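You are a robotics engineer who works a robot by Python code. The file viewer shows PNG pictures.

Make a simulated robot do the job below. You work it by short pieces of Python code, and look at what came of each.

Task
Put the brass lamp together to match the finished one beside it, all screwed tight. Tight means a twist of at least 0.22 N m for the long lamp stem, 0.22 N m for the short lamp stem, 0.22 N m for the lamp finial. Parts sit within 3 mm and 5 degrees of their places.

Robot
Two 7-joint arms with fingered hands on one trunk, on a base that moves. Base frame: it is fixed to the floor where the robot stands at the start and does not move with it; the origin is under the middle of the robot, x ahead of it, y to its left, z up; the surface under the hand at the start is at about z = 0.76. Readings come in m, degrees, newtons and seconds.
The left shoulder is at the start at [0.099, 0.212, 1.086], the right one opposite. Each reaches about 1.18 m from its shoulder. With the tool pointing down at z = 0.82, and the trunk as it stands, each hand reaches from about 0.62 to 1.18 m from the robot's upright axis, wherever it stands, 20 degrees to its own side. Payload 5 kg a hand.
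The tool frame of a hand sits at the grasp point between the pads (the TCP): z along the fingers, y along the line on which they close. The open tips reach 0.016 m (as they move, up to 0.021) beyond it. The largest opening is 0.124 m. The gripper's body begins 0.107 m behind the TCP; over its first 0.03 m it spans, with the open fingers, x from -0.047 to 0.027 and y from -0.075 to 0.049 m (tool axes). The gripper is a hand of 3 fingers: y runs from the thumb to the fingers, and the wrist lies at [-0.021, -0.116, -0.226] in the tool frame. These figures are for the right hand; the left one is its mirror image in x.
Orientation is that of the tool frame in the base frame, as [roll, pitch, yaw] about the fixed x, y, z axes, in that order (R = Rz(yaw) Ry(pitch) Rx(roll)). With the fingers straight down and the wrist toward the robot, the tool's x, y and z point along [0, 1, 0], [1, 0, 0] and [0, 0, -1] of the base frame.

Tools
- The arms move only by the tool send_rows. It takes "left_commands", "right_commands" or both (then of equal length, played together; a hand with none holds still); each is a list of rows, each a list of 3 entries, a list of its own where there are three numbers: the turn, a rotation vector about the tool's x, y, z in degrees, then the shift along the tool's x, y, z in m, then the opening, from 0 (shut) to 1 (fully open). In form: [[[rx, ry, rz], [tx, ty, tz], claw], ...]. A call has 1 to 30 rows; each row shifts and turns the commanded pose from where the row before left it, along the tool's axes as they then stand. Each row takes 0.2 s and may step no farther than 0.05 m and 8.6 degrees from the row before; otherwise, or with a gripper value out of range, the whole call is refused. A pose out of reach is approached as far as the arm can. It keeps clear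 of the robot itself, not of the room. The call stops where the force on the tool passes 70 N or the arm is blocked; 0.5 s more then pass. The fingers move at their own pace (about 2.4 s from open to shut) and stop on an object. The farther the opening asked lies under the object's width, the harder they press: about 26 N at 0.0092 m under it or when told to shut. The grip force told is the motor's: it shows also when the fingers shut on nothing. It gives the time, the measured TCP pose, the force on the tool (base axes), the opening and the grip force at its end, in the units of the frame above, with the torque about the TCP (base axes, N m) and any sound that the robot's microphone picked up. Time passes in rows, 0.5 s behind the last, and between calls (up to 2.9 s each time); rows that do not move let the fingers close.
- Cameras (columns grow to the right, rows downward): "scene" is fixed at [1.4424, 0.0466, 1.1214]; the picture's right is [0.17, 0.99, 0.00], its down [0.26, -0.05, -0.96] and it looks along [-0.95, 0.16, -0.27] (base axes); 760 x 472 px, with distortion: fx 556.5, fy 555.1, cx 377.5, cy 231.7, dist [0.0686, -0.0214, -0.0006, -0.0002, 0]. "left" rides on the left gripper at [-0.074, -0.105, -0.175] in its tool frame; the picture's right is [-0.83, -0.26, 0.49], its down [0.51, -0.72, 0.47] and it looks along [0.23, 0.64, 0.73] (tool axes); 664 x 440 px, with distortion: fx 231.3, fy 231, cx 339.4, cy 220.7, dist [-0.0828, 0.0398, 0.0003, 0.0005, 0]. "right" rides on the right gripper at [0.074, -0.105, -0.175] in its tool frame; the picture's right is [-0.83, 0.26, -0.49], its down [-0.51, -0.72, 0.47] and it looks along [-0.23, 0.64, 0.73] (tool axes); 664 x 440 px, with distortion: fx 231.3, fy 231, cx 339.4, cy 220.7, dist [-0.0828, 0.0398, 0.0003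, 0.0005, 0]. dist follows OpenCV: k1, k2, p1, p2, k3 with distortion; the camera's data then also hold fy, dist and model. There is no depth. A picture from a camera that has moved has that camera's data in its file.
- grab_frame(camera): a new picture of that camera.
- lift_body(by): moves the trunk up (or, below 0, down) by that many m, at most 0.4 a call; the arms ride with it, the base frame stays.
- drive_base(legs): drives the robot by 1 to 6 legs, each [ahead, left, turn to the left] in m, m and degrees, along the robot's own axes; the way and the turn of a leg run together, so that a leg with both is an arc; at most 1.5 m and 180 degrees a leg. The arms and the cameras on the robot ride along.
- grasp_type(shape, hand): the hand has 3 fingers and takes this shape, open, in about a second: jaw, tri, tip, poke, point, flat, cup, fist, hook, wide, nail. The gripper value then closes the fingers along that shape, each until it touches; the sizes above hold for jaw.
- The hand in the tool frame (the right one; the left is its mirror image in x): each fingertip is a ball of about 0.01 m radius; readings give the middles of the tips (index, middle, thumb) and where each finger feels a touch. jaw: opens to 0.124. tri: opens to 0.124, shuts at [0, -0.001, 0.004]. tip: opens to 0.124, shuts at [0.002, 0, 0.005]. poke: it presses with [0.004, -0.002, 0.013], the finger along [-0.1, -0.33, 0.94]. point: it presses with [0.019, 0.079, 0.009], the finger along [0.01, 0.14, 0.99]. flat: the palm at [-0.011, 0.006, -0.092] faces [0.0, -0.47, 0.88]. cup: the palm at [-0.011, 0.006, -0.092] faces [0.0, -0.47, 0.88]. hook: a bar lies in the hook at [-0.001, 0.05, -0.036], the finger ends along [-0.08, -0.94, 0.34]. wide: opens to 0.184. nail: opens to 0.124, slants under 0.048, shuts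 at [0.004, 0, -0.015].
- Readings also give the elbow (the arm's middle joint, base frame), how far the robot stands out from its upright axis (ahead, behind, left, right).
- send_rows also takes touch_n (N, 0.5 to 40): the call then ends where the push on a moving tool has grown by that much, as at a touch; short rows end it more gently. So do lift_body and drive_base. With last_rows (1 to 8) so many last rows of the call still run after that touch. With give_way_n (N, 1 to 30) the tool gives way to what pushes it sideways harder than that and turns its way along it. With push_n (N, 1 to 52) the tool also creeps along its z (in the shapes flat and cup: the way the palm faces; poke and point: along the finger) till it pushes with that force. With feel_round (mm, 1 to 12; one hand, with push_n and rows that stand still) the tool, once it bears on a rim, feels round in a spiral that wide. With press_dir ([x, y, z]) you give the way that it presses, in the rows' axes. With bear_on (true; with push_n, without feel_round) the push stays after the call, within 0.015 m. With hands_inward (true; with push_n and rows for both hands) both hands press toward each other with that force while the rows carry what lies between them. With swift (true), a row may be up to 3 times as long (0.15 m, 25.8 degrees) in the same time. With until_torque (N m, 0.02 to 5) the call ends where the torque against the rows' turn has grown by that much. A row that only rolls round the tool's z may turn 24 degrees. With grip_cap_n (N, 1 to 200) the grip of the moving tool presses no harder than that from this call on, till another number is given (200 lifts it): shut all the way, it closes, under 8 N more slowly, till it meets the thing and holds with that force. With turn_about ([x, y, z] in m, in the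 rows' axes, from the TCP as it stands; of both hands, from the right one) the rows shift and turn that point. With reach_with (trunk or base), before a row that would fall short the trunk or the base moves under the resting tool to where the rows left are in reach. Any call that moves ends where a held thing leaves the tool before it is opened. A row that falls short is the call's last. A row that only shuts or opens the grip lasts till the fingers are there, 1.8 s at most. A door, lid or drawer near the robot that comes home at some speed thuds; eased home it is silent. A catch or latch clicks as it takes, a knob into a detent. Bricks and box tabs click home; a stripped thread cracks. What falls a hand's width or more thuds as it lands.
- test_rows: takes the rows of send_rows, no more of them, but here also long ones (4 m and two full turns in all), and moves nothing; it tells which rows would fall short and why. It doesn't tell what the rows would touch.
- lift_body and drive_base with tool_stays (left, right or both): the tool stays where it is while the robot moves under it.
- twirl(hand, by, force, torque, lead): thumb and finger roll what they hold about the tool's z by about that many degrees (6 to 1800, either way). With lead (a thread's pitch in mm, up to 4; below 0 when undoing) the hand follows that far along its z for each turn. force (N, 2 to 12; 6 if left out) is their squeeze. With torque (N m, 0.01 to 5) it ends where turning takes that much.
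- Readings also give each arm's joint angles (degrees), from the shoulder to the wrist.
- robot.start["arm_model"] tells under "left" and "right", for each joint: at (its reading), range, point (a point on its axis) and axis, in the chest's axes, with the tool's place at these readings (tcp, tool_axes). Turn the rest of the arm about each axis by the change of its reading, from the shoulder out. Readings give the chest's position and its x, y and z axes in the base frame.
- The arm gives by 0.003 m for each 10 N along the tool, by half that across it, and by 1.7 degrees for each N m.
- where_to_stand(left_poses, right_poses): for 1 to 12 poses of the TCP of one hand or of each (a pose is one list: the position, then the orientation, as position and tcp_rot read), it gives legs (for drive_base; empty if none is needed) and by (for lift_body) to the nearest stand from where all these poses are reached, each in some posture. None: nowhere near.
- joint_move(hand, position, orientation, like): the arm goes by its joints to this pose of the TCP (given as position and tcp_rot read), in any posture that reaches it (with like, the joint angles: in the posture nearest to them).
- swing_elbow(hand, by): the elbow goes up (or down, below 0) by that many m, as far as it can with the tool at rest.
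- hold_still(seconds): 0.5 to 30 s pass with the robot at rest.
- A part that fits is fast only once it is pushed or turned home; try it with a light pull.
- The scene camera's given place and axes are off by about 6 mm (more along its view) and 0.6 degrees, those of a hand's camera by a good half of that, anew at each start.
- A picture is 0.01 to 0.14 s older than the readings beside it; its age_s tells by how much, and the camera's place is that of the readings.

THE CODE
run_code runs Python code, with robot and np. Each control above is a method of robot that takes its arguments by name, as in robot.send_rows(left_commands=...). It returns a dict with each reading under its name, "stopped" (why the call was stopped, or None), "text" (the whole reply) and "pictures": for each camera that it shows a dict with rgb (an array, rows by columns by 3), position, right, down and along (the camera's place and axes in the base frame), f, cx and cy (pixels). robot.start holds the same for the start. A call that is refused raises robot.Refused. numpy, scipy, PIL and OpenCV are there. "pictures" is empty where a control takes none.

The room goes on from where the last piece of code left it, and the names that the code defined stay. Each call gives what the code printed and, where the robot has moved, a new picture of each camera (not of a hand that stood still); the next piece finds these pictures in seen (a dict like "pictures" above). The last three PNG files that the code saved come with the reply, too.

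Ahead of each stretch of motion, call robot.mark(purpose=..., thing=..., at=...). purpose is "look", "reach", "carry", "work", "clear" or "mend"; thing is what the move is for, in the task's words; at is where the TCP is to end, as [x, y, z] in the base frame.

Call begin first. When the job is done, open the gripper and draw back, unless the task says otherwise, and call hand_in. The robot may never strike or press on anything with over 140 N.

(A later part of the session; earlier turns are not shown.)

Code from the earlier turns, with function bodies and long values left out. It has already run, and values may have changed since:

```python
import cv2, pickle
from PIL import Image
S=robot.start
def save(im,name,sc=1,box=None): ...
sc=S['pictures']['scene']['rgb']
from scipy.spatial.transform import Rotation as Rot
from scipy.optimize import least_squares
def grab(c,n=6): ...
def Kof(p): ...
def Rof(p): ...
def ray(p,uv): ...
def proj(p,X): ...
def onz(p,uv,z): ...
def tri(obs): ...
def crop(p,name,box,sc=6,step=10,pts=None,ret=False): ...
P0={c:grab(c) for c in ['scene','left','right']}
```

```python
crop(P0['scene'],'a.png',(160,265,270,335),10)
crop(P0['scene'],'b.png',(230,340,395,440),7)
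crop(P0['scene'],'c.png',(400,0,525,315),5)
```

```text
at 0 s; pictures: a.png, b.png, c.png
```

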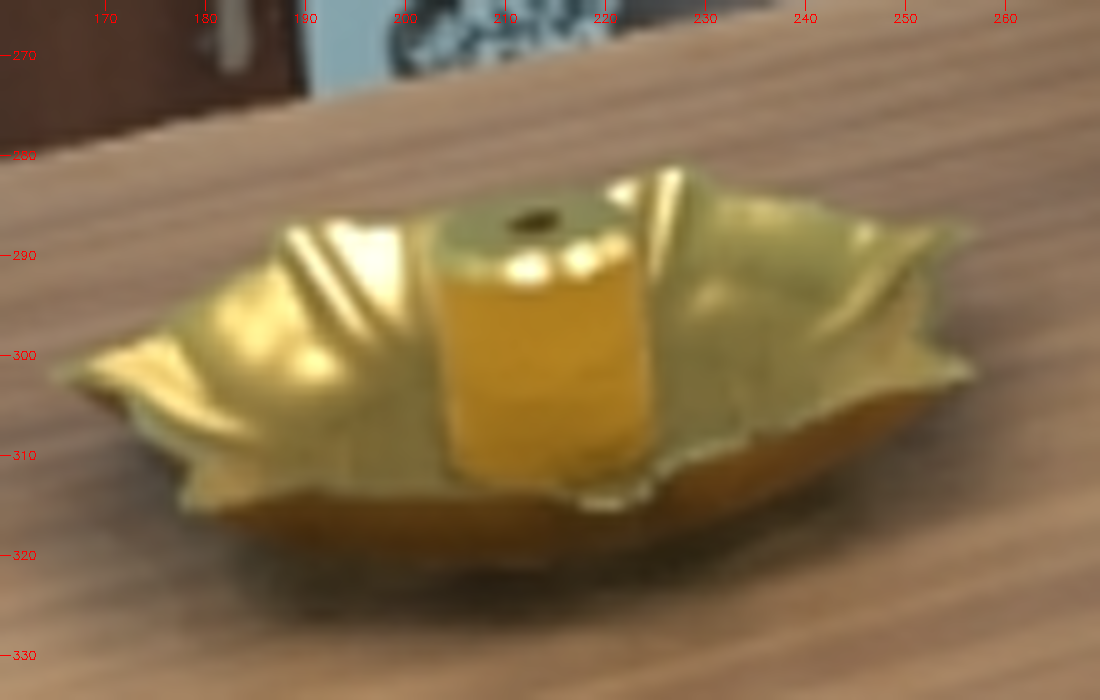

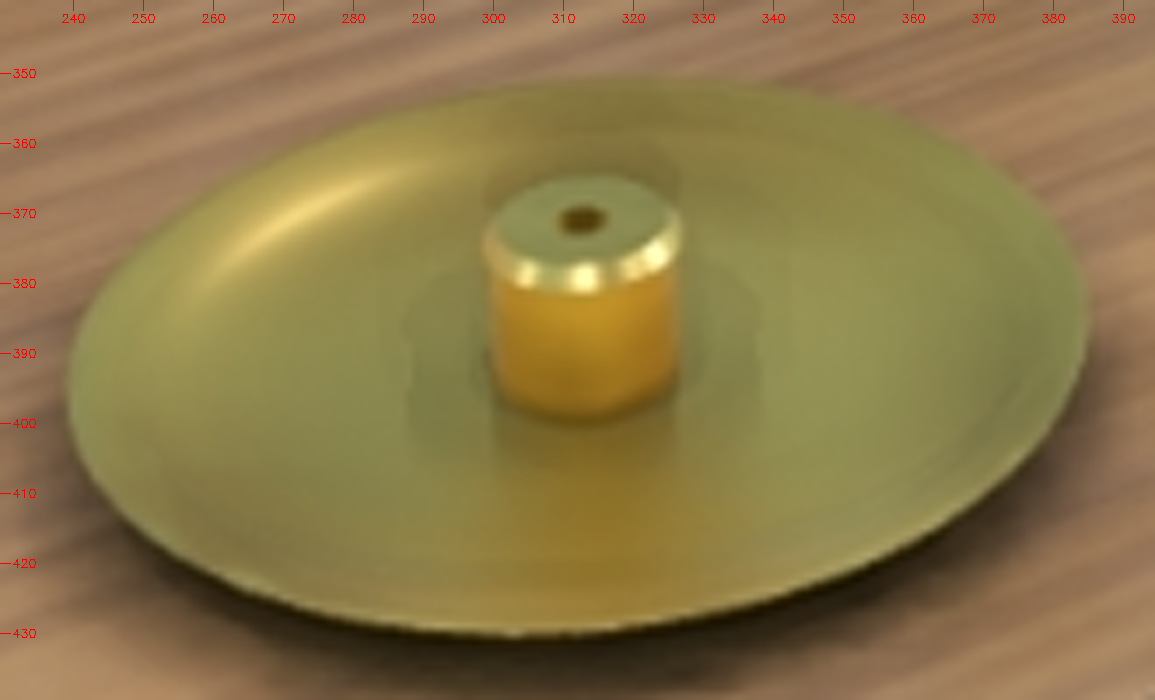

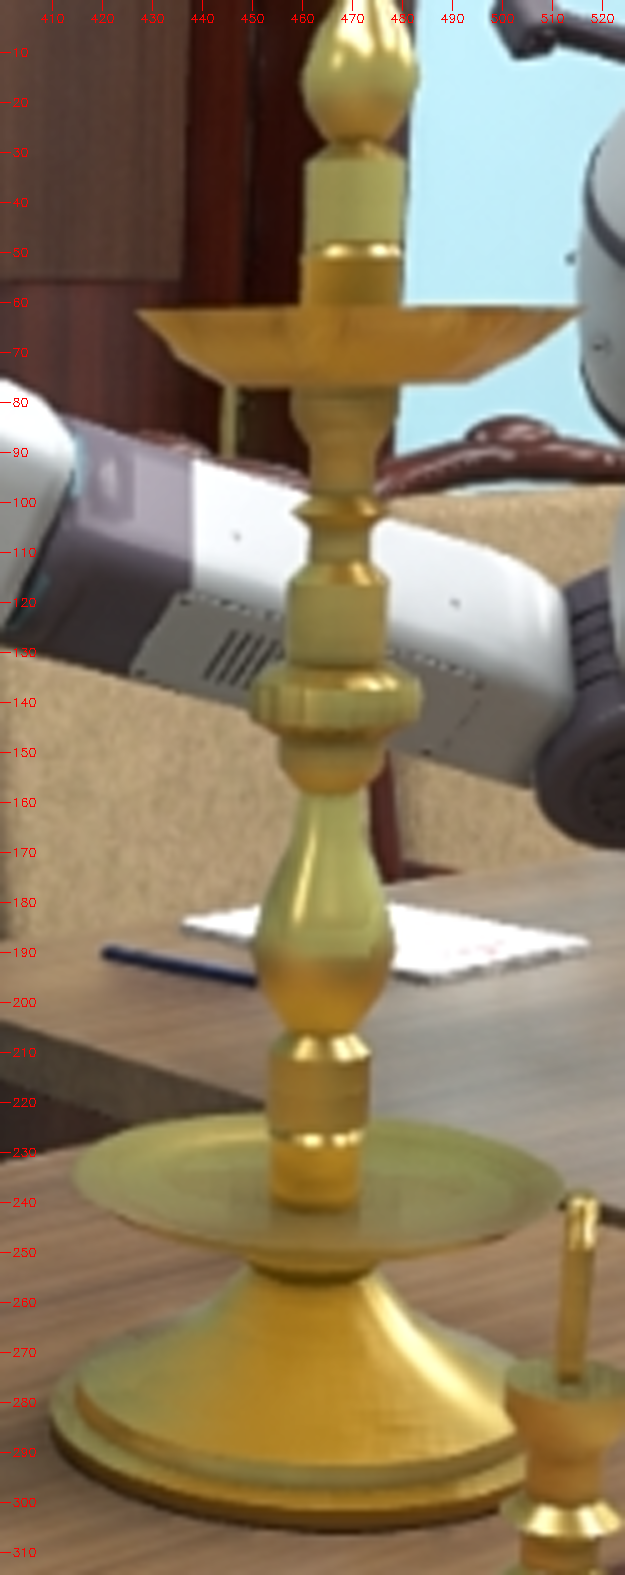

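```python
def R_rpy(rpy): return Rot.from_euler('xyz',rpy,degrees=True).as_matrix()
OBS=[] # (camname, picture, pointname, uv)
def add(c,p,d):
    for k,uv in d.items(): OBS.append((c,p,k,uv))
add('scene',P0['scene'],dict(ring=(368.85,283.85),tray=(312.7,371.0),bowl=(212.95,286.65),st=(516.1,238.9),ss=(513.4,275.4),lt=(599.6,200.4),ls=(597.0,222.9),ft=(555.9,262.7),c1=(468.4,332.0),c2=(511.9,354.7),c3=(627.6,309.0)))
add('right',P0['right'],dict(ring=(175.6,347.4),tray=(296.9,243.75),bowl=(311.75,389.75),st=(155.2,172.6),ss=(158.0,191.0),ft=(90.6,179.4),c1=(181.2,234.4),c2=(188.6,202.8)))
add('left',P0['left'],dict(ring=(566.1,156.75),tray=(510.1,70.6),st=(416.1,110.3),ss=(422.1,129.3),lt=(358.9,161.8),ls=(366.2,173.1),ft=(399.0,156.6),c1=(453.1,147.3),c3=(367.7,212.3)))
CAL={c:np.zeros(6) for c in ['scene','left','right']}
def corr(p,c,x=None):
    x=CAL[c] if x is None else x
    R=Rof(p); q=dict(p)
    q['position']=np.array(p['position'])+R.T@x[:3]
    R2=Rot.from_rotvec(x[3:]).as_matrix()@R
    q['right'],q['down'],q['along']=R2
    return q
def bundle(extra=None,verbose=True):
    names=sorted({o[2] for o in OBS}); cams=['scene','left','right']
    X0=[]
    for n in names:
        ob=[(corr(o[1],o[0]),o[3]) for o in OBS if o[2]==n]
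        X0.append(tri(ob)[0] if len(ob)>1 else onz(*ob[0],0.8))
    sig={'scene':np.array([.004,.004,.007,.007,.007,.007]),'left':np.array([.002,.002,.003,.004,.004,.004]),'right':np.array([.002,.002,.003,.004,.004,.004])}
    def f(x):
        r=[];X=dict(zip(names,x[18:].reshape(-1,3)))
        for i,c in enumerate(cams): r+=list(x[6*i:6*i+6]/sig[c])
        for c,p,n,uv in OBS:
            i=cams.index(c); r+=list((proj(corr(p,c,x[6*i:6*i+6]),X[n])[0]-uv)/0.35)
        if extra: r+=extra(X,{c:x[6*i:6*i+6] for i,c in enumerate(cams)})
        return np.array(r)
    s=least_squares(f,np.r_[np.concatenate([CAL[c] for c in cams]),np.ravel(X0)],x_scale=0.003)
    cov=np.linalg.pinv(s.jac.T@s.jac); sd=np.sqrt(np.diag(cov))
    for i,c in enumerate(cams): CAL[c]=s.x[6*i:6*i+6]
    X=dict(zip(names,s.x[18:].reshape(-1,3)))
    if verbose:
        print(CAL)
        for j,n in enumerate(names):
            print(n,X[n],sd[18+3*j:21+3*j]*1000,[ (o[0][0],np.round(proj(corr(o[1],o[0]),X[n])[0]-o[3],1).tolist()) for o in OBS if o[2]==n])
    return X
def ex(X,C):
    r=[]
    r+=list((X['st']-X['ss'])[:2]/0.0003)+list((X['lt']-X['ls'])[:2]/0.0003)
    r+=[(X['c1'][2]-X['c2'][2])/.0003,(X['c1'][2]-X['c3'][2])/.0003]
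    return r
X=bundle(ex)
```

```text
{'scene': array([ 0.0025,  0.0023,  0.0042,  0.0084,  0.0074, -0.0021]), 'left': array([ 0.0006,  0.0004,  0.0007, -0.001 , -0.0002, -0.    ]), 'right': array([ 0.0011, -0.0007, -0.0016,  0.0012, -0.0007, -0.0045])}
bowl [ 0.6095 -0.068   0.8027] [2.2995 2.765  3.2138] [('s', [0.0, 0.0]), ('r', [0.0, 0.0])]
c1 [0.7703 0.2866 0.7739] [2.5152 1.783  3.0183] [('s', [0.2, 0.1]), ('r', [-0.0, 0.1]), ('l', [0.2, -0.2])]
c2 [0.8401 0.3197 0.7739] [2.7308 1.8234 3.0128] [('s', [-0.1, 0.0]), ('r', [-0.1, -0.2])]
c3 [0.7345 0.5437 0.7739] [2.5697 2.2755 3.0337] [('s', [-0.2, 0.1]), ('l', [-0.3, -0.0])]
ft [0.7519 0.415  0.8606] [2.3861 1.8256 2.6691] [('s', [-0.1, 0.1]), ('r', [-0.0, -0.1]), ('l', [-0.0, 0.0])]
ls [0.7159 0.492  0.9048] [2.3878 1.9151 2.5492] [('s', [0.0, 0.1]), ('l', [-0.0, -0.1])]
lt [0.716  0.492  0.9385] [2.3881 1.9098 2.4279] [('s', [-0.0, -0.1]), ('l', [0.0, 0.1])]
ring [0.5972 0.1743 0.7856] [2.1289 1.8873 3.142 ] [('s', [-0.1, -0.0]), ('r', [-0.0, -0.0]), ('l', [-0.0, -0.0])]
ss [0.7878 0.3387 0.8598] [2.4308 1.697  2.6408] [('s', [0.2, 0.1]), ('r', [0.2, -0.0]), ('l', [0.0, -0.1])]
st [0.7879 0.3386 0.9105] [2.4216 1.6838 2.4343] [('s', [-0.0, -0.2]), ('r', [-0.0, 0.0]), ('l', [0.2, 0.4])]
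tray [0.8712 0.069  0.7929] [2.8762 2.1721 2.9568] [('s', [0.0, 0.0]), ('r', [0.0, 0.2]), ('l', [-0.1, -0.1])]
at 0 s; pictures: none, as the robot has not moved
```

```python
Cs=corr(P0['scene'],'scene');Cl=corr(P0['left'],'left');Cr=corr(P0['right'],'right')
def px(box,sc,xy): return (box[0]+(xy[0]+.5)/sc-.5, box[1]+(xy[1]+.5)/sc-.5)
def rz(p,uv,axy):
    # silhouette point -> (radius,z) about a vertical axis
    o,d=ray(p,uv); t=((np.array(axy[:2])-o[:2])@d[:2])/(d[:2]@d[:2]); Q=o+t*d
    return round(float(np.linalg.norm(Q[:2]-axy[:2]))*1000,1), round(float(Q[2]),4)
# base rim top edge points
ptsS=[px((285,190),10,q) for q in [(113,735),(200,800),(350,842),(560,860),(760,843),(900,805),(1030,710)]]
ptsL=[px((480,40),6,q) for q in [(752,1055),(780,965),(870,885),(1000,825),(1090,802),(790,1165),(900,1270),(1050,1355)]]
ptsR=[px((0,140),5,q) for q in [(390,1497),(520,1430),(620,1397),(700,1388),(800,1412),(875,1490)]]
def f(x):
    r=[]
    for p,pts in [(Cs,ptsS),(Cl,ptsL),(Cr,ptsR)]:
        for uv in pts: r.append(np.linalg.norm(onz(p,uv,x[2])[:2]-x[:2])-x[3])
    r.append(rz(Cs,(340.75,202.25),x[:2])[0]/1000)
    return np.array(r)*1000
s=least_squares(f,[0.45,0.15,0.77,0.08],x_scale=0.01);print(s.x,s.fun.round(1))
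B=s.x[:2]
print('base',[rz(Cs,px((285,190),10,q),B) for q in [(562,127),(540,140),(540,205),(565,342),(468,345),(435,415),(460,460),(400,520),(163,690),(113,735)]])
print('long',[rz(Cs,px((460,190),7,q),X['lt']) for q in [(980,76),(957,100),(950,145),(962,233),(874,232),(872,268),(903,320),(890,380),(812,540),(857,672),(828,700),(820,805)]])
print('short',[rz(Cs,px((460,190),7,q),X['st']) for q in [(396,345),(373,370),(370,415),(377,601),(288,600),(288,630),(320,690),(318,750),(281,792),(310,825),(310,860),(274,897),(268,1015)]])
print('fin',[rz(Cs,px((460,190),7,q),X['ft']) for q in [(674,512),(640,570),(571,685),(607,765),(575,798),(568,905)]])
print('ring',[rz(Cs,px((285,190),10,q),X['ring']) for q in [(843,943),(817,943),(677,995),(677,1040)]])
print('tray',[rz(Cs,px((230,340),7,q),X['tray']) for q in [(582,220),(559,220),(484,245),(490,370),(68,385),(1090,320)]])
print('bowl',[rz(Cs,px((160,265),10,q),X['bowl']) for q in [(534,221),(510,223),(432,245),(450,460),(55,375)]])
M=tri([(Cs,px((400,0),5,(317,1140))),(Cl,(486.5,186))])[0];print('model',M)
print('model',[rz(Cs,px((400,0),5,q),M) for q in [(303,75),(305,155),(305,243),(136,311),(225,385),(288,580),(287,665),(250,700),(280,735),(252,945),(268,1050),(268,1128),(272,1200),(73,1178),(50,1410)]])
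```

```text
[0.426  0.1484 0.7719 0.0877] [ 0.9 -1.4 -1.1  0.9  1.  -0.5 -0.2 -0.1 -0.1 -0.4  0.1 -0.5  0.   0.   0.4 -1.2 -0.2  0.5  0.8  0.7  0.3  0.3]
base [(0.3, 0.885), (4.5, 0.8826), (4.8, 0.8701), (0.7, 0.8433), (19.0, 0.8432), (25.6, 0.8297), (21.1, 0.8206), (32.8, 0.8092), (78.6, 0.7779), (88.3, 0.7697)]
long [(0.0, 0.9384), (3.8, 0.933), (4.2, 0.9235), (0.1, 0.905), (16.8, 0.9037), (16.5, 0.8959), (9.5, 0.8852), (10.8, 0.8719), (22.9, 0.8347), (11.4, 0.806), (16.6, 0.7988), (16.1, 0.7743)]
short [(0.1, 0.9102), (3.7, 0.9051), (3.7, 0.8963), (0.3, 0.8599), (16.5, 0.8587), (16.1, 0.8527), (9.6, 0.8411), (9.3, 0.8288), (15.7, 0.8196), (10.0, 0.8133), (9.6, 0.806), (15.9, 0.7977), (15.7, 0.7727)]
fin [(0.1, 0.8607), (5.3, 0.8478), (16.6, 0.8218), (8.5, 0.8053), (14.1, 0.7973), (13.9, 0.7735)]
ring [(0.2, 0.7856), (4.1, 0.7857), (27.1, 0.7772), (27.2, 0.7693)]
tray [(0.0, 0.793), (3.7, 0.7933), (15.8, 0.7901), (15.7, 0.7674), (81.2, 0.7778), (81.9, 0.775)]
bowl [(0.0, 0.8027), (3.5, 0.8029), (14.9, 0.8008), (15.2, 0.7654), (69.0, 0.7891)]
model [0.5763 0.3373 0.8675]
model [(17.5, 1.199), (16.0, 1.1767), (14.9, 1.1517), (65.8, 1.1325), (37.7, 1.1105), (16.0, 1.0512), (15.3, 1.0247), (26.6, 1.0136), (16.7, 1.0024), (23.3, 0.9335), (16.9, 0.898), (16.0, 0.8711), (13.8, 0.8459), (80.8, 0.8529), (87.6, 0.769)]
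at 0 s; pictures: none, as the robot has not moved
```

```python
def topview(p,z,x0=-0.1,x1=1.2,y0=-0.6,y1=1.1,res=0.002):
    xs=np.arange(x1,x0,-res); ys=np.arange(y1,y0,-res)
    G=np.stack(np.meshgrid(xs,ys,indexing='ij'),-1).reshape(-1,2); G=np.c_[G,np.full(len(G),z)]
    c=(G-p['position'])@Rof(p).T
    uv=proj(p,G); bad=(c[:,2]<0.05)|(np.hypot(c[:,0],c[:,1])/np.maximum(c[:,2],1e-3)>1.9); uv[bad]=-10
    uv=uv.reshape(len(xs),len(ys),2).astype(np.float32)
    im=cv2.remap(p['rgb'],uv[...,0],uv[...,1],cv2.INTER_LINEAR)
    for x in np.arange(np.ceil(x0*10)/10,x1,.1):
        r=int((x1-x)/res); cv2.line(im,(0,r),(12,r),(255,0,0),1); cv2.putText(im,'%.1f'%x,(14,r+4),0,.4,(255,0,0),1)
    for y in np.arange(np.ceil(y0*10)/10,y1,.1):
        r=int((y1-y)/res); cv2.line(im,(r,0),(r,12),(255,0,0),1); cv2.putText(im,'%.1f'%y,(r-10,24),0,.4,(255,0,0),1)
    return im
Image.fromarray(topview(Cs,0.763)).save('a.png');Image.fromarray(topview(Cl,0.763)).save('b.png')
save(P0['scene']['rgb'],'c.png',2)
print('floor pts',onz(Cs,(192,275),0),onz(Cs,(215,262),0.3))
down=[180,0,90]
for name,L,R in [('tray',None,[[0.871,0.069,0.785]+down,[0.426,0.148,0.865]+down,[0.426,0.148,0.92]+down]),
   ('long',[[0.716,0.492,0.9]+down,[0.426,0.148,1.0]+down],None),
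   ('fin',[[0.752,0.415,0.82]+down,[0.426,0.148,1.22]+down],None)]:
    kw={}
    if L: kw['left_poses']=L
    if R: kw['right_poses']=R
    print(name,robot.where_to_stand(**kw)['text'])
r=robot.test_rows(right_commands=[[[0,0,0],[0,0.18,0.3],1]]);print(r)
```

```text
floor pts [-1.7128 -0.5056  0.    ] [-1.0223 -0.2812  0.3   ]
tray legs: []
by: 0.0
long legs: []
by: -0.2
fin legs: []
by: 0.0
{'stopped': None, 'text': 'every row is in reach\nright fingertips at the last pose, as now bent (base frame): [[0.941, 0.075, 0.791], [0.942, 0.05, 0.79], [0.798, 0.066, 0.793]]', 'every row is in reach': '', 'right fingertips at the last pose, as now bent (base frame)': [[0.941, 0.075, 0.791], [0.942, 0.05, 0.79], [0.798, 0.066, 0.793]], 'pictures': {}}
at 0 s; pictures: scene, a.png, b.png, c.png
```

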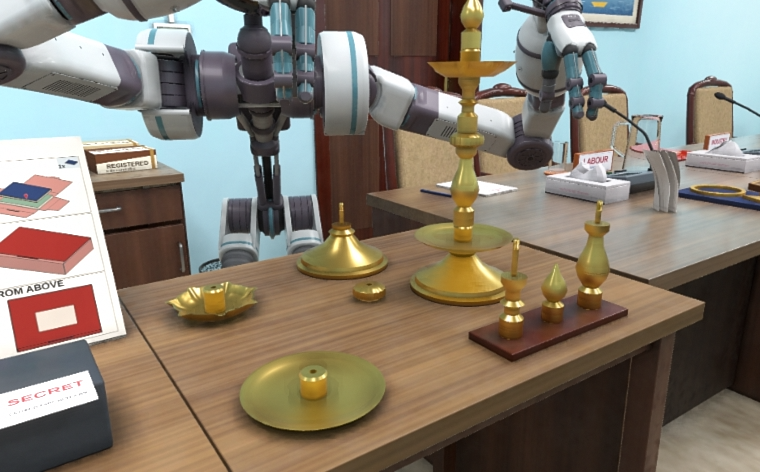

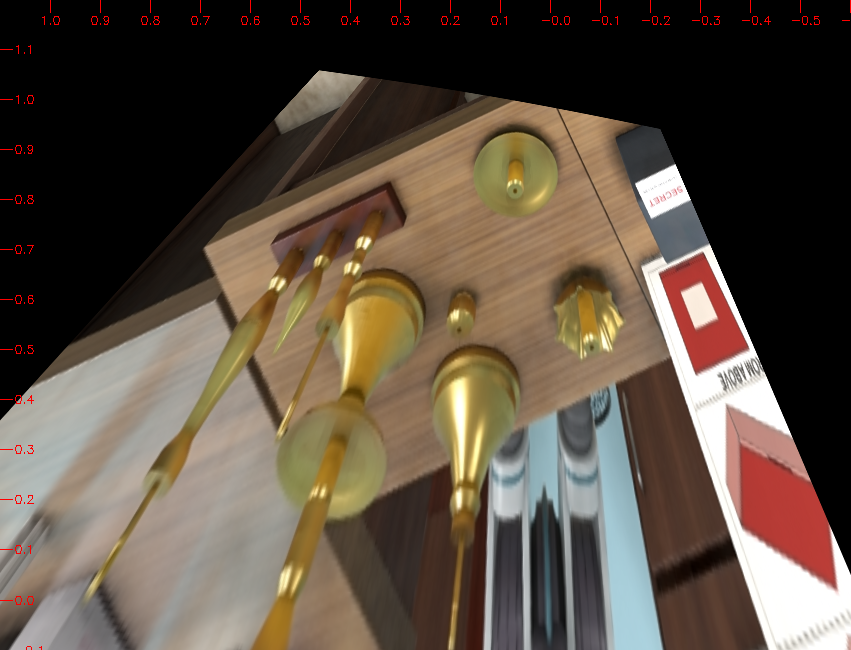

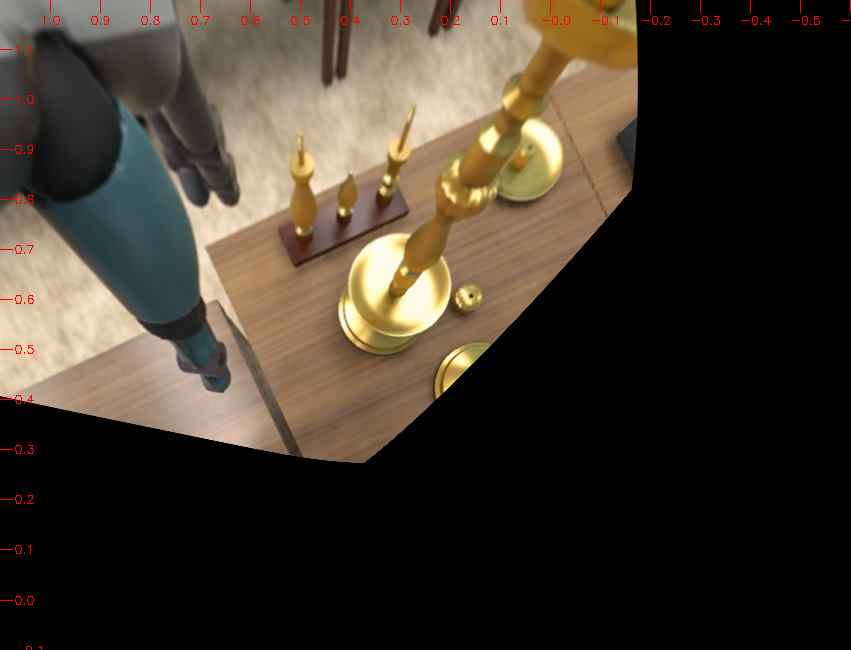

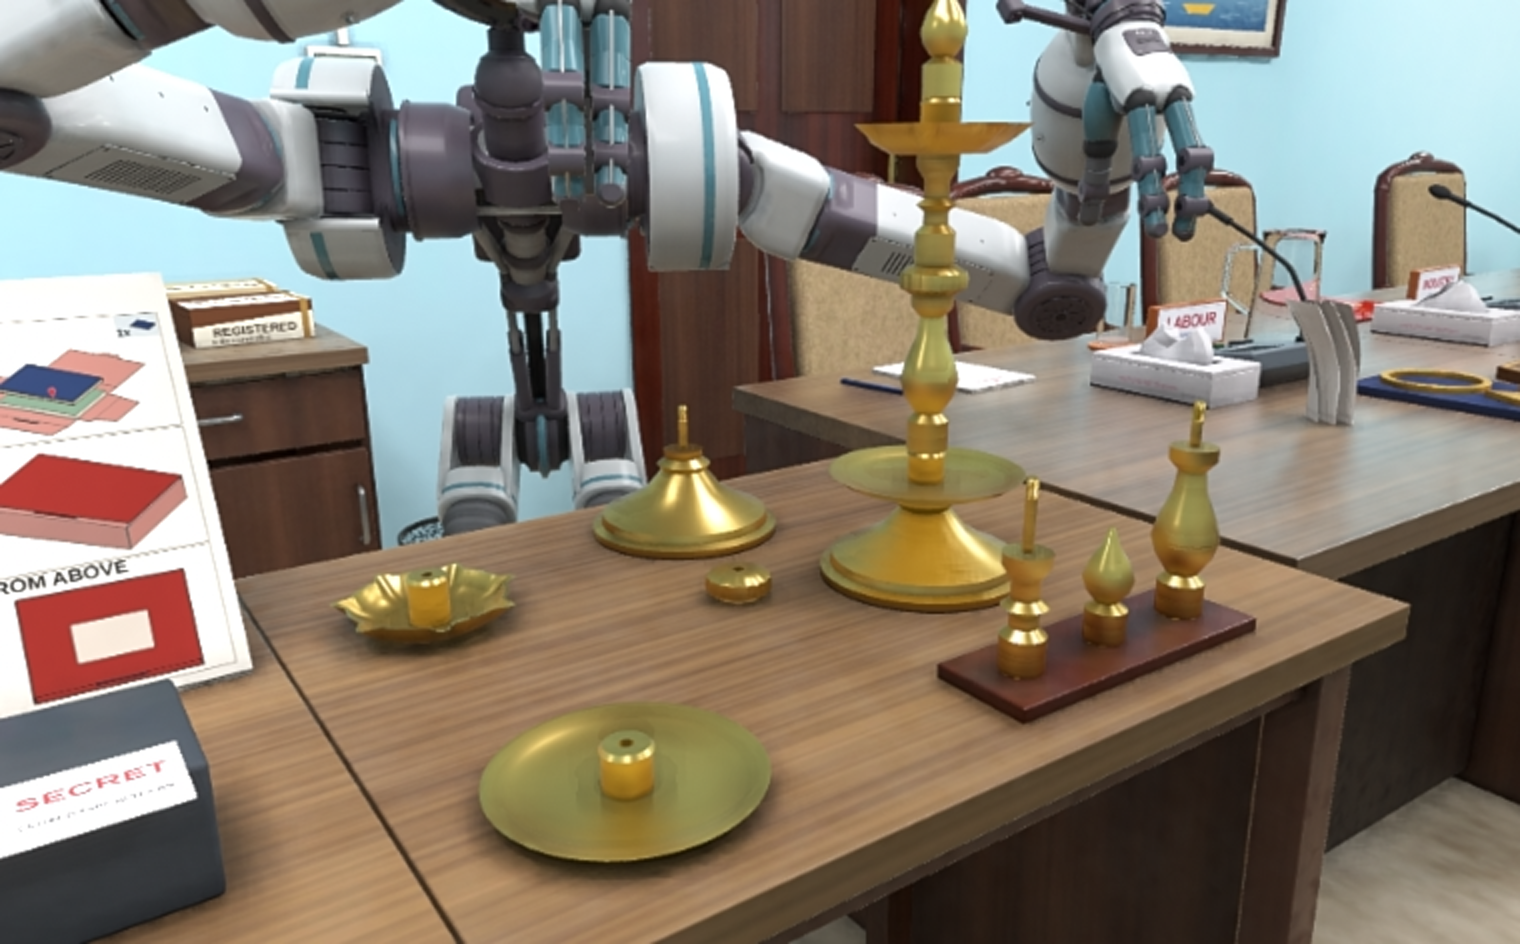

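```python
AM=S['arm_model']
def fk(h,q,chest=None):
    m=AM[h]; R=np.eye(3); t=np.zeros(3); pts=[];axs=[]
    for i in range(7):
        a=np.array(m['axis'][i]);a=a/np.linalg.norm(a); p=np.array(m['point'][i])
        pts.append(R@p+t);axs.append(R@a)
        th=np.radians(q[i]-m['at'][i]);K=np.array([[0,-a[2],a[1]],[a[2],0,-a[0]],[-a[1],a[0],0]])
        Ri=np.eye(3)+np.sin(th)*K+(1-np.cos(th))*K@K
        t=R@(p-Ri@p)+t; R=R@Ri
    tcp=R@np.array(m['tcp'])+t; Rt=R@np.array(m['tool_axes']).T
    cp,cR=chest if chest is not None else CH
    return cp+cR@tcp,cR@Rt,np.array(pts)@cR.T+cp,np.array(axs)@cR.T
def chest_of(r): return np.array(r['chest position']),np.array(r['chest axes']).T
CH=chest_of(S)
for h in ['left','right']:
    a=fk(h,S[h+'_joint angles']);print(a[0],S[h+'_position'],a[2][3],S[h+'_elbow']);print(a[2]); print((a[2]-a[0])@a[1])
def ik(h,p,R,q0,chest=None,it=60):
    q=np.array(q0,float);rg=np.array(AM[h]['range'])
    for k in range(it):
        t,Rt,pts,ax=fk(h,q,chest)
        e=np.r_[p-t,0.3*Rot.from_matrix(R@Rt.T).as_rotvec()]
        if np.linalg.norm(e)<2e-4: return q,True
        J=np.r_[np.cross(ax,t-pts).T,0.3*ax.T]
        n=np.linalg.norm(e); 
        if n>0.1:e*=0.1/n
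        dq=J.T@np.linalg.solve(J@J.T+1e-4*np.eye(6),e)
        lock=((q<=rg[:,0]+1.01)&(dq<0))|((q>=rg[:,1]-1.01)&(dq>0))
        if lock.any():
            J[:,lock]=0;dq=J.T@np.linalg.solve(J@J.T+1e-4*np.eye(6),e)
        q=np.clip(q+np.degrees(dq),rg[:,0]+1,rg[:,1]-1)
    return q,False
def Rdown(yaw): return R_rpy([180,0,90+yaw])   # yaw: direction of tool y from base +x
def spheres(h,q,chest=None):
    t,R,pts,ax=fk(h,q,chest); sx=1 if h=='right' else -1
    out=[]
    def seg(a,b,r,n,name):
        for s in np.linspace(0,1,n): out.append((a+(b-a)*s,r,name))
    seg(pts[1],pts[3],0.06,9,'upper');seg(pts[3],pts[5],0.06,9,'fore')
    T=lambda v:t+R@np.array([v[0]*sx,v[1],v[2]])
    seg(pts[5],T([-0.01,-0.015,-0.12]),0.05,5,'hand');seg(T([0,0.03,-0.1]),T([0,0.045,-0.03]),0.025,3,'fing')
    seg(T([0,-0.05,-0.08]),T([0,-0.045,-0.03]),0.02,3,'thumb');seg(T([.074,-.105,-.175]),T([.074,-.105,-.175]),0.025,1,'cam')
    return out
def cyl(P,c,r,z0,z1):
    d=np.hypot(P[:,0]-c[0],P[:,1]-c[1])-r; dz=np.maximum(z0-P[:,2],P[:,2]-z1)
    return np.where((d<0)&(dz<0),np.maximum(d,dz),np.hypot(np.maximum(d,0),np.maximum(dz,0)))
def clear(h,q,chest=None,top=None):
    sp=spheres(h,q,chest);P=np.array([s[0] for s in sp]);r=np.array([s[1] for s in sp])
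    D={'model':np.minimum.reduce([cyl(P,M,.024,.76,1.24),cyl(P,M,.069,1.11,1.135),cyl(P,M,.088,.76,.855)])-r}
    D['table']=np.where([s[2] in('upper','fore') for s in sp],P[:,2]-r-0.78,1)
    if top:
        D['lamp']=np.where([s[2] in('upper','fore','cam') for s in sp],cyl(P,B,.03,.76,top)-r,1)
    return {k:(round(float(v.min()),3),sp[int(v.argmin())][2]) for k,v in D.items()}
# card corners from two cameras
print('card',onz(Cs,(125.5,334.5),0.763),tri([(Cs,(80,137)),(Cr,(360,369))]))
rng=np.random.default_rng(0)
def sols(h,p,R,chest=None,n=25):
    rg=np.array(AM[h]['range']);out=[]
    for i in range(n):
        q,ok=ik(h,np.array(p),R,np.array(S[h+'_joint angles'])+rng.normal(0,40,7) if i else S[h+'_joint angles'],chest)
        if ok: out.append(q)
    return out
for h,p,yaws in [('right',[.426,.148,.865],[0,30,60,90]),('right',[.426,.148,1.0],[0,30,60,90]),('right',[.426,.148,1.2],[0,30,60,90]),('left',[.426,.148,1.0],[0,-30,-60,-90]),('left',[.426,.148,1.2],[0,-30,-60,-90])]:
    for y in yaws:
        ss=sols(h,p,Rdown(y),n=12)
        print(h,p,y,len(ss))
        for q in ss[:2]: print('    ',q.round(0),fk(h,q)[2][3].round(2),clear(h,q))
```

```text
[0.4724 0.5502 1.0483] [0.4718, 0.551, 1.0487] [0.0813 0.6673 0.9399] [0.0805, 0.6672, 0.9426]
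[[0.0996 0.1269 1.0861]
 [0.0996 0.2107 1.0861]
 [0.0868 0.3443 1.0351]
 [0.0813 0.6673 0.9399]
 [0.1773 0.6598 1.0493]
 [0.3565 0.572  1.2738]
 [0.3896 0.5719 1.2298]]
[[-0.4234 -0.3728 -0.037 ]
 [-0.3396 -0.3728 -0.0372]
 [-0.2059 -0.3856  0.0135]
 [ 0.1174 -0.3912  0.108 ]
 [ 0.1096 -0.2951 -0.0014]
 [ 0.0213 -0.1158 -0.2256]
 [ 0.0213 -0.0827 -0.1816]]
[0.6908 0.0654 1.0947] [0.6924, 0.0665, 1.0952] [ 0.548  -0.3673  1.158 ] [0.5453, -0.3681, 1.1566]
[[ 0.0996 -0.129   1.0861]
 [ 0.0996 -0.2127  1.0861]
 [ 0.2308 -0.2683  1.1032]
 [ 0.548  -0.3673  1.158 ]
 [ 0.5804 -0.2375  1.2161]
 [ 0.5754  0.044   1.3204]
 [ 0.6083  0.044   1.2764]]
[[-0.194  -0.5912  0.0095]
 [-0.2777 -0.5913  0.0095]
 [-0.3334 -0.4602 -0.0078]
 [-0.4326 -0.1431 -0.063 ]
 [-0.3028 -0.1108 -0.1211]
 [-0.0213 -0.1157 -0.2255]
 [-0.0213 -0.0827 -0.1816]]
card [ 0.6703 -0.1813  0.763 ] (array([ 0.6619, -0.1328,  0.9938]), [0.0813, 0.0813])
right [0.426, 0.148, 0.865] 0 12
     [ 127.    6.  -90.  138. -119.  114.  -54.] [ 0.58 -0.23  1.09] {'model': (0.11, 'fing'), 'table': (0.246, 'upper')}
     [ 127.    6.  -90.  138. -118.  113.  -54.] [ 0.58 -0.23  1.09] {'model': (0.11, 'fing'), 'table': (0.246, 'upper')}
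right [0.426, 0.148, 0.865] 30 12
     [ 118.   15.  -84.  142. -129.  101.  -90.] [ 0.57 -0.3   1.02] {'model': (0.094, 'fing'), 'table': (0.185, 'upper')}
     [ 123.   15.  -87.  142. -127.   97.  -87.] [ 0.57 -0.3   1.06] {'model': (0.094, 'fing'), 'table': (0.224, 'upper')}
right [0.426, 0.148, 0.865] 60 11
     [ 114.   23.  -79.  140. -123.   81. -125.] [ 0.54 -0.37  0.99] {'model': (0.091, 'fing'), 'table': (0.154, 'upper')}
     [ 162.   15. -118.  140. -126.   40.  -93.] [ 0.49 -0.31  1.35] {'model': (0.091, 'fing'), 'table': (0.246, 'upper')}
right [0.426, 0.148, 0.865] 90 10
     [ 111.   25.  -75.  134. -105.   70. -163.] [ 0.53 -0.39  0.98] {'model': (0.102, 'fing'), 'table': (0.136, 'upper')}
     [  89.   16.  -55.  134. -112.   93. -171.] [ 0.48 -0.31  0.82] {'model': (0.102, 'fing'), 'table': (-0.023, 'upper')}
right [0.426, 0.148, 1.0] 0 12
     [ 140.    7.  -77.  135. -100.  113.  -57.] [ 0.56 -0.24  1.21] {'model': (0.131, 'fing'), 'table': (0.246, 'upper')}
     [162.   9. -91. 135. -92.  90. -55.] [ 0.49 -0.25  1.36] {'model': (0.131, 'fing'), 'table': (0.246, 'upper')}
right [0.426, 0.148, 1.0] 30 12
     [ 129.   13.  -69.  138. -110.  105.  -91.] [ 0.57 -0.29  1.12] {'model': (0.12, 'fing'), 'table': (0.246, 'upper')}
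     [ 126.   12.  -67.  138. -111.  107.  -92.] [ 0.57 -0.28  1.1 ] {'model': (0.12, 'fing'), 'table': (0.246, 'upper')}
right [0.426, 0.148, 1.0] 60 11
     [ 123.   20.  -65.  137. -105.   88. -125.] [ 0.56 -0.34  1.08] {'model': (0.118, 'fing'), 'table': (0.238, 'upper')}
     [ 109.   11.  -53.  137. -111.  104. -130.] [ 0.56 -0.28  0.97] {'model': (0.118, 'fing'), 'table': (0.127, 'upper')}
right [0.426, 0.148, 1.0] 90 11
     [ 119.   21.  -62.  131.  -91.   78. -161.] [ 0.56 -0.36  1.04] {'model': (0.125, 'fing'), 'table': (0.203, 'upper')}
     [  94.    1.  -39.  131. -104.  112. -165.] [ 0.52 -0.2   0.85] {'model': (0.125, 'fing'), 'table': (0.013, 'upper')}
right [0.426, 0.148, 1.2] 0 12
     [157.  10. -65. 120. -83. 114. -70.] [ 0.5  -0.26  1.34] {'model': (0.151, 'fing'), 'table': (0.246, 'upper')}
     [157.  10. -65. 120. -83. 114. -70.] [ 0.5  -0.26  1.34] {'model': (0.151, 'fing'), 'table': (0.246, 'upper')}
right [0.426, 0.148, 1.2] 30 11
     [143.  11. -53. 123. -91. 110. -99.] [ 0.55 -0.27  1.25] {'model': (0.137, 'fing'), 'table': (0.246, 'upper')}
     [ 169.   22.  -78.  123.  -78.   81. -102.] [ 0.43 -0.36  1.4 ] {'model': (0.137, 'fing'), 'table': (0.246, 'upper')}
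right [0.426, 0.148, 1.2] 60 12
     [ 138.   14.  -50.  122.  -86.   96. -129.] [ 0.56 -0.31  1.2 ] {'model': (0.135, 'fing'), 'table': (0.246, 'upper')}
     [ 169.   28.  -83.  122.  -68.   63. -137.] [ 0.42 -0.4   1.39] {'model': (0.135, 'fing'), 'table': (0.246, 'upper')}
right [0.426, 0.148, 1.2] 90 11
     [ 132.   14.  -48.  117.  -75.   90. -160.] [ 0.56 -0.3   1.16] {'model': (0.144, 'fing'), 'table': (0.246, 'upper')}
     [ 152.   26.  -70.  117.  -60.   68. -169.] [ 0.49 -0.39  1.29] {'model': (0.144, 'fing'), 'table': (0.246, 'upper')}
left [0.426, 0.148, 1.0] 0 0
left [0.426, 0.148, 1.0] -30 0
left [0.426, 0.148, 1.0] -60 0
left [0.426, 0.148, 1.0] -90 12
     [ 16. 116.  36. 141. 139. -48. -40.] [0.21 0.63 1.29] {'model': (0.061, 'fore'), 'table': (0.246, 'upper')}
     [  83.   38.  -10.  141.  109. -109.   -2.] [0.4  0.5  0.85] {'model': (0.012, 'fore'), 'table': (0.015, 'upper')}
left [0.426, 0.148, 1.2] 0 12
     [ 28. 125.  64. 138. 115. -81.  75.] [0.16 0.58 1.38] {'model': (0.15, 'fing'), 'table': (0.246, 'upper')}
     [ 156.   53.  -59.  138.  107. -110.   86.] [0.36 0.58 1.26] {'model': (0.151, 'fing'), 'table': (0.246, 'upper')}
left [0.426, 0.148, 1.2] -30 12
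     [ 27. 118.  61. 136. 122. -69.  41.] [0.16 0.62 1.33] {'model': (0.17, 'fing'), 'table': (0.246, 'upper')}
     [ 30. 119.  58. 136. 123. -68.  40.] [0.15 0.62 1.34] {'model': (0.17, 'fing'), 'table': (0.246, 'upper')}
left [0.426, 0.148, 1.2] -60 11
     [ 24. 116.  58. 131. 137. -64.   3.] [0.17 0.63 1.31] {'model': (0.166, 'thumb'), 'table': (0.246, 'upper')}
     [ 39. 123.  39. 131. 146. -57.  -7.] [0.11 0.6  1.36] {'model': (0.166, 'thumb'), 'table': (0.246, 'upper')}
left [0.426, 0.148, 1.2] -90 11
     [ 19. 119.  56. 125. 154. -68. -34.] [0.2  0.61 1.33] {'model': (0.149, 'thumb'), 'table': (0.246, 'upper')}
     [ 21. 120.  53. 125. 156. -68. -36.] [0.19 0.61 1.34] {'model': (0.149, 'thumb'), 'table': (0.246, 'upper')}
at 0 s; pictures: none, as the robot has not moved
```

```python
c0=onz(Cs,(125.5,334.5),0.763);c1=onz(Cs,(0,360),0.763);print('card bottom',c0,c1,onz(Cr,(359,369),0.763))
# top-left corner: scene ray x plane of the card's left edge in the right camera
o1,d1=ray(Cr,(359,369));_,d2=ray(Cr,(365,439));n=np.cross(d1,d2);o,d=ray(Cs,(80,137));ct=o+d*((o1-o)@n)/(d@n);print('card top',ct)
print('left table corner',onz(Cs,(367,194),0.78),'tissue',onz(Cs,(603,203),0.78),onz(Cs,(545,192),0.78),'napkin',onz(Cs,(665,212),0.78),'cabinet',onz(Cs,(183,173),0.8),onz(Cs,(183,173),0.7))
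u=(c1-c0);u/=np.linalg.norm(u)
CARD=np.array([c0+(ct-c0)*a+u*b for a in np.linspace(0,1,12) for b in np.linspace(0,0.45,20)])
def clear(h,q,chest=None,top=None):
    sp=spheres(h,q,chest);P=np.array([s[0] for s in sp]);r=np.array([s[1] for s in sp])
    D={'model':np.minimum.reduce([cyl(P,M,.027,.76,1.24),cyl(P,M,.069,1.11,1.135),cyl(P,M,.088,.76,.855)])-r}
    D['table']=np.where([s[2] in('upper','fore') for s in sp],P[:,2]-r-0.78,1)
    D['card']=np.linalg.norm(P[:,None]-CARD[None],axis=2).min(1)-r
    if top:
        D['lamp']=np.where([s[2] in('upper','fore','cam') for s in sp],cyl(P,B,.03,.76,top)-r,1)
    return {k:(round(float(v.min()),3),sp[int(v.argmin())][2]) for k,v in D.items()}
def moved(dx,dy,hd,dz=0):
    Rz=Rot.from_euler('z',hd,degrees=True).as_matrix();cp,cR=chest_of(S)
    return Rz@cp+np.array([dx,dy,dz]),Rz@cR
def family(h,p,R,chest,q0):
    q,ok=ik(h,np.array(p),R,q0,chest,100)
    if not ok: return []
    rg=np.array(AM[h]['range']);out=[q]
    for sg in (1,-1):
        qq=q.copy();prev=None
        for k in range(25):
            t,Rt,pts,ax=fk(h,qq,chest);J=np.r_[np.cross(ax,t-pts).T,0.3*ax.T];nv=np.linalg.svd(J)[2][-1]
            if prev is None: nv=nv*sg
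            elif nv@prev<0: nv=-nv
            prev=nv;q2=qq+nv*10
            if (q2<rg[:,0]+1).any() or (q2>rg[:,1]-1).any():break
            qq,ok=ik(h,np.array(p),R,q2,chest,10)
            if not ok:break
            out.append(qq) if sg==1 else out.insert(0,qq)
    return out
def report(h,p,y,chest,top=None,name=''):
    F=family(h,p,Rdown(y),chest,S[h+'_joint angles'])
    if not F: print(name,h,y,'none');return
    E=np.array([fk(h,q,chest)[2][3] for q in F]);rg=np.array(AM[h]['range'])
    mg=np.array([np.minimum(q-rg[:,0],rg[:,1]-q)[[0,1,2,4,5,6]].min() for q in F])
    cl=[min(clear(h,q,chest,top).items(),key=lambda kv:kv[1][0]) for q in F]
    i=int(E[:,2].argmin());j=int(mg.argmax());k=int(E[:,2].argmax())
    print(name,h,y,'elb',round(F[j][3]),'| low',E[i].round(2),cl[i],'| best',round(mg[j]),E[j].round(2),cl[j],'| high',E[k].round(2),cl[k])
for st in [(-0.12,0,0,0),(-0.15,0,15,0),(-0.13,0.02,15,0.12)]:
    ch=moved(*st);print(st)
    report('right',[.871,.069,.785],30,ch,None,'tray');report('right',[.426,.148,.865],30,ch,None,'tray@')
    report('left',[.716,.492,.895],-45,ch,None,'long');report('left',[.426,.148,1.0],-45,ch,None,'long@')
    report('right',[.597,.174,.78],30,ch,1.04,'ring');report('right',[.597,.174,.78],60,ch,1.04,'ring');report('right',[.426,.148,1.02],60,ch,None,'ring@')
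    report('right',[.788,.339,.855],60,ch,1.04,'short');report('right',[.426,.148,1.11],60,ch,None,'short@')
    report('right',[.6095,-.068,.795],15,ch,1.16,'bowl');report('right',[.426,.148,1.2],45,ch,None,'bowl@')
    report('left',[.752,.415,.82],-60,ch,None,'fin');report('left',[.426,.148,1.22],-45,ch,None,'fin@')
```

```text
card bottom [ 0.6703 -0.1813  0.763 ] [ 0.716  -0.3168  0.763 ] [ 0.6791 -0.1838  0.763 ]
card top [-0.8849 -0.7079  0.8764]
left table corner [-0.1237  0.2782  0.78  ] tissue [0.1082 0.8741 0.78  ] [-0.0531  0.79    0.78  ] napkin [0.2268 0.9655 0.78  ] cabinet [-0.4608 -0.2802  0.8   ] [-1.0583 -0.3839  0.7   ]
(-0.12, 0, 0, 0)
tray right 30 elb 61 | low [ 0.43 -0.27  0.93] ('table', (0.091, 'upper')) | best 15 [ 0.45 -0.29  1.12] ('table', (0.171, 'fore')) | high [ 0.44 -0.21  1.21] ('table', (0.171, 'fore'))
tray@ right 30 elb 130 | low [ 0.36 -0.26  0.79] ('table', (-0.047, 'upper')) | best 36 [ 0.43 -0.36  1.15] ('model', (0.094, 'fing')) | high [ 0.35 -0.26  1.38] ('model', (0.094, 'fing'))
long left -45 elb 76 | low [0.21 0.63 1.06] ('model', (0.09, 'cam')) | best 31 [0.21 0.63 1.16] ('model', (0.09, 'cam')) | high [0.23 0.58 1.26] ('model', (0.09, 'cam'))
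long@ left -45 elb 137 | low [0.21 0.63 1.07] ('model', (0.109, 'hand')) | best 35 [0.17 0.64 1.17] ('model', (0.109, 'hand')) | high [0.08 0.49 1.47] ('model', (0.109, 'hand'))
ring right 30 elb 105 | low [ 0.31 -0.19  0.74] ('table', (-0.103, 'upper')) | best 38 [ 0.44 -0.33  1.09] ('lamp', (0.002, 'cam')) | high [ 0.38 -0.16  1.34] ('lamp', (0.002, 'cam'))
ring right 60 elb 100 | low [ 0.39 -0.32  0.87] ('lamp', (0.006, 'cam')) | best 24 [ 0.44 -0.32  1.19] ('lamp', (0.006, 'cam')) | high [ 0.39 -0.18  1.33] ('lamp', (0.006, 'cam'))
ring@ right 60 elb 123 | low [ 0.42 -0.24  0.9 ] ('table', (0.062, 'upper')) | best 32 [ 0.42 -0.39  1.15] ('model', (0.113, 'fing')) | high [ 0.33 -0.38  1.37] ('model', (0.113, 'fing'))
short right 60 none
short@ right 60 elb 118 | low [ 0.45 -0.24  1.  ] ('model', (0.103, 'fing')) | best 30 [ 0.41 -0.38  1.2 ] ('model', (0.103, 'fing')) | high [ 0.32 -0.4   1.36] ('model', (0.103, 'fing'))
bowl right 15 elb 118 | low [ 0.26 -0.31  0.71] ('table', (-0.135, 'upper')) | best 37 [ 0.35 -0.52  1.12] ('card', (0.116, 'fing')) | high [ 0.35 -0.42  1.31] ('card', (0.116, 'fing'))
bowl@ right 45 elb 112 | low [ 0.45 -0.27  1.14] ('model', (0.134, 'fing')) | best 23 [ 0.4  -0.36  1.26] ('model', (0.134, 'fing')) | high [ 0.31 -0.39  1.38] ('model', (0.134, 'fing'))
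fin left -60 elb 69 | low [0.27 0.59 1.05] ('model', (0.085, 'thumb')) | best 21 [0.28 0.58 1.12] ('model', (0.083, 'fore')) | high [0.3  0.55 1.21] ('model', (0.068, 'fore'))
fin@ left -45 elb 120 | low [0.31 0.56 1.14] ('model', (0.169, 'fore')) | best 27 [0.18 0.61 1.27] ('model', (0.177, 'hand')) | high [-0.02  0.47  1.49] ('model', (0.177, 'hand'))
(-0.15, 0, 15, 0)
tray right 30 elb 68 | low [ 0.44 -0.27  0.91] ('table', (0.067, 'upper')) | best 19 [ 0.47 -0.29  1.14] ('table', (0.171, 'fore')) | high [ 0.46 -0.24  1.21] ('table', (0.171, 'fore'))
tray@ right 30 elb 135 | low [ 0.38 -0.26  0.81] ('table', (-0.034, 'upper')) | best 35 [ 0.45 -0.36  1.12] ('model', (0.094, 'fing')) | high [ 0.39 -0.29  1.34] ('model', (0.094, 'fing'))
long left -45 elb 58 | low [0.21 0.58 1.03] ('model', (0.09, 'cam')) | best 5 [0.21 0.59 1.11] ('model', (0.09, 'cam')) | high [0.21 0.57 1.2 ] ('model', (0.09, 'cam'))
long@ left -45 elb 125 | low [0.19 0.6  1.03] ('model', (0.109, 'hand')) | best 13 [0.14 0.63 1.19] ('model', (0.109, 'hand')) | high [0.08 0.54 1.4 ] ('model', (0.109, 'hand'))
ring right 30 elb 111 | low [ 0.31 -0.18  0.72] ('table', (-0.117, 'upper')) | best 37 [ 0.46 -0.33  1.12] ('lamp', (0.002, 'cam')) | high [ 0.43 -0.22  1.31] ('lamp', (0.002, 'cam'))
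ring right 60 elb 106 | low [ 0.4  -0.32  0.85] ('lamp', (0.006, 'cam')) | best 25 [ 0.45 -0.34  1.17] ('lamp', (0.006, 'cam')) | high [ 0.43 -0.25  1.29] ('lamp', (0.006, 'cam'))
ring@ right 60 elb 128 | low [ 0.44 -0.24  0.91] ('table', (0.068, 'upper')) | best 33 [ 0.43 -0.39  1.13] ('model', (0.113, 'fing')) | high [ 0.36 -0.4   1.32] ('model', (0.113, 'fing'))
short right 60 none
short@ right 60 elb 122 | low [ 0.47 -0.23  1.  ] ('model', (0.103, 'fing')) | best 31 [ 0.43 -0.37  1.18] ('model', (0.103, 'fing')) | high [ 0.36 -0.4   1.32] ('model', (0.103, 'fing'))
bowl right 15 elb 122 | low [ 0.25 -0.26  0.68] ('table', (-0.157, 'upper')) | best 36 [ 0.34 -0.52  1.1 ] ('card', (0.116, 'fing')) | high [ 0.35 -0.48  1.22] ('card', (0.116, 'fing'))
bowl@ right 45 elb 117 | low [ 0.47 -0.25  1.12] ('model', (0.134, 'fing')) | best 24 [ 0.43 -0.34  1.24] ('model', (0.134, 'fing')) | high [ 0.35 -0.38  1.34] ('model', (0.134, 'fing'))
fin left -60 none
fin@ left -45 elb 110 | low [0.21 0.58 1.19] ('model', (0.177, 'hand')) | best 9 [0.11 0.59 1.32] ('model', (0.177, 'hand')) | high [0.01 0.52 1.45] ('model', (0.177, 'hand'))
(-0.13, 0.02, 15, 0.12)
tray right 30 elb 69 | low [ 0.42 -0.26  0.96] ('table', (0.119, 'upper')) | best 24 [ 0.48 -0.28  1.19] ('table', (0.171, 'fore')) | high [ 0.49 -0.22  1.27] ('table', (0.171, 'fore'))
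tray@ right 30 elb 137 | low [ 0.29 -0.28  0.82] ('table', (-0.016, 'upper')) | best 23 [ 0.47 -0.32  1.25] ('model', (0.094, 'fing')) | high [ 0.45 -0.2   1.42] ('model', (0.094, 'fing'))
long left -45 elb 65 | low [0.21 0.62 1.15] ('model', (0.09, 'cam')) | best 7 [0.21 0.62 1.19] ('model', (0.09, 'cam')) | high [0.24 0.6  1.28] ('model', (0.09, 'cam'))
long@ left -45 elb 131 | low [0.18 0.64 1.15] ('model', (0.109, 'hand')) | best 13 [0.18 0.65 1.22] ('model', (0.109, 'hand')) | high [0.17 0.57 1.45] ('model', (0.109, 'hand'))
ring right 30 elb 110 | low [ 0.3  -0.25  0.82] ('table', (-0.016, 'upper')) | best 24 [ 0.48 -0.29  1.21] ('lamp', (0.002, 'cam')) | high [ 0.48 -0.21  1.33] ('lamp', (0.002, 'cam'))
ring right 60 elb 106 | low [ 0.38 -0.34  0.94] ('lamp', (0.006, 'cam')) | best 29 [ 0.47 -0.34  1.17] ('lamp', (0.006, 'cam')) | high [ 0.48 -0.23  1.33] ('lamp', (0.006, 'cam'))
ring@ right 60 elb 135 | low [ 0.38 -0.24  0.9 ] ('table', (0.064, 'upper')) | best 39 [ 0.43 -0.4   1.23] ('model', (0.113, 'fing')) | high [ 0.39 -0.37  1.43] ('model', (0.113, 'fing'))
short right 60 none
short@ right 60 elb 133 | low [ 0.44 -0.22  0.98] ('model', (0.103, 'fing')) | best 35 [ 0.44 -0.39  1.24] ('model', (0.103, 'fing')) | high [ 0.38 -0.4   1.42] ('model', (0.103, 'fing'))
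bowl right 15 elb 121 | low [ 0.18 -0.3   0.78] ('table', (-0.064, 'upper')) | best 21 [ 0.34 -0.51  1.14] ('card', (0.116, 'fing')) | high [ 0.39 -0.45  1.29] ('card', (0.116, 'fing'))
bowl@ right 45 elb 130 | low [ 0.49 -0.26  1.14] ('model', (0.134, 'fing')) | best 29 [ 0.45 -0.36  1.3 ] ('model', (0.134, 'fing')) | high [ 0.37 -0.39  1.44] ('model', (0.134, 'fing'))
fin left -60 none
fin@ left -45 elb 122 | low [0.24 0.6  1.2 ] ('model', (0.177, 'hand')) | best 11 [0.15 0.63 1.38] ('model', (0.177, 'hand')) | high [0.05 0.54 1.56] ('model', (0.177, 'hand'))
at 0 s; pictures: none, as the robot has not moved
```

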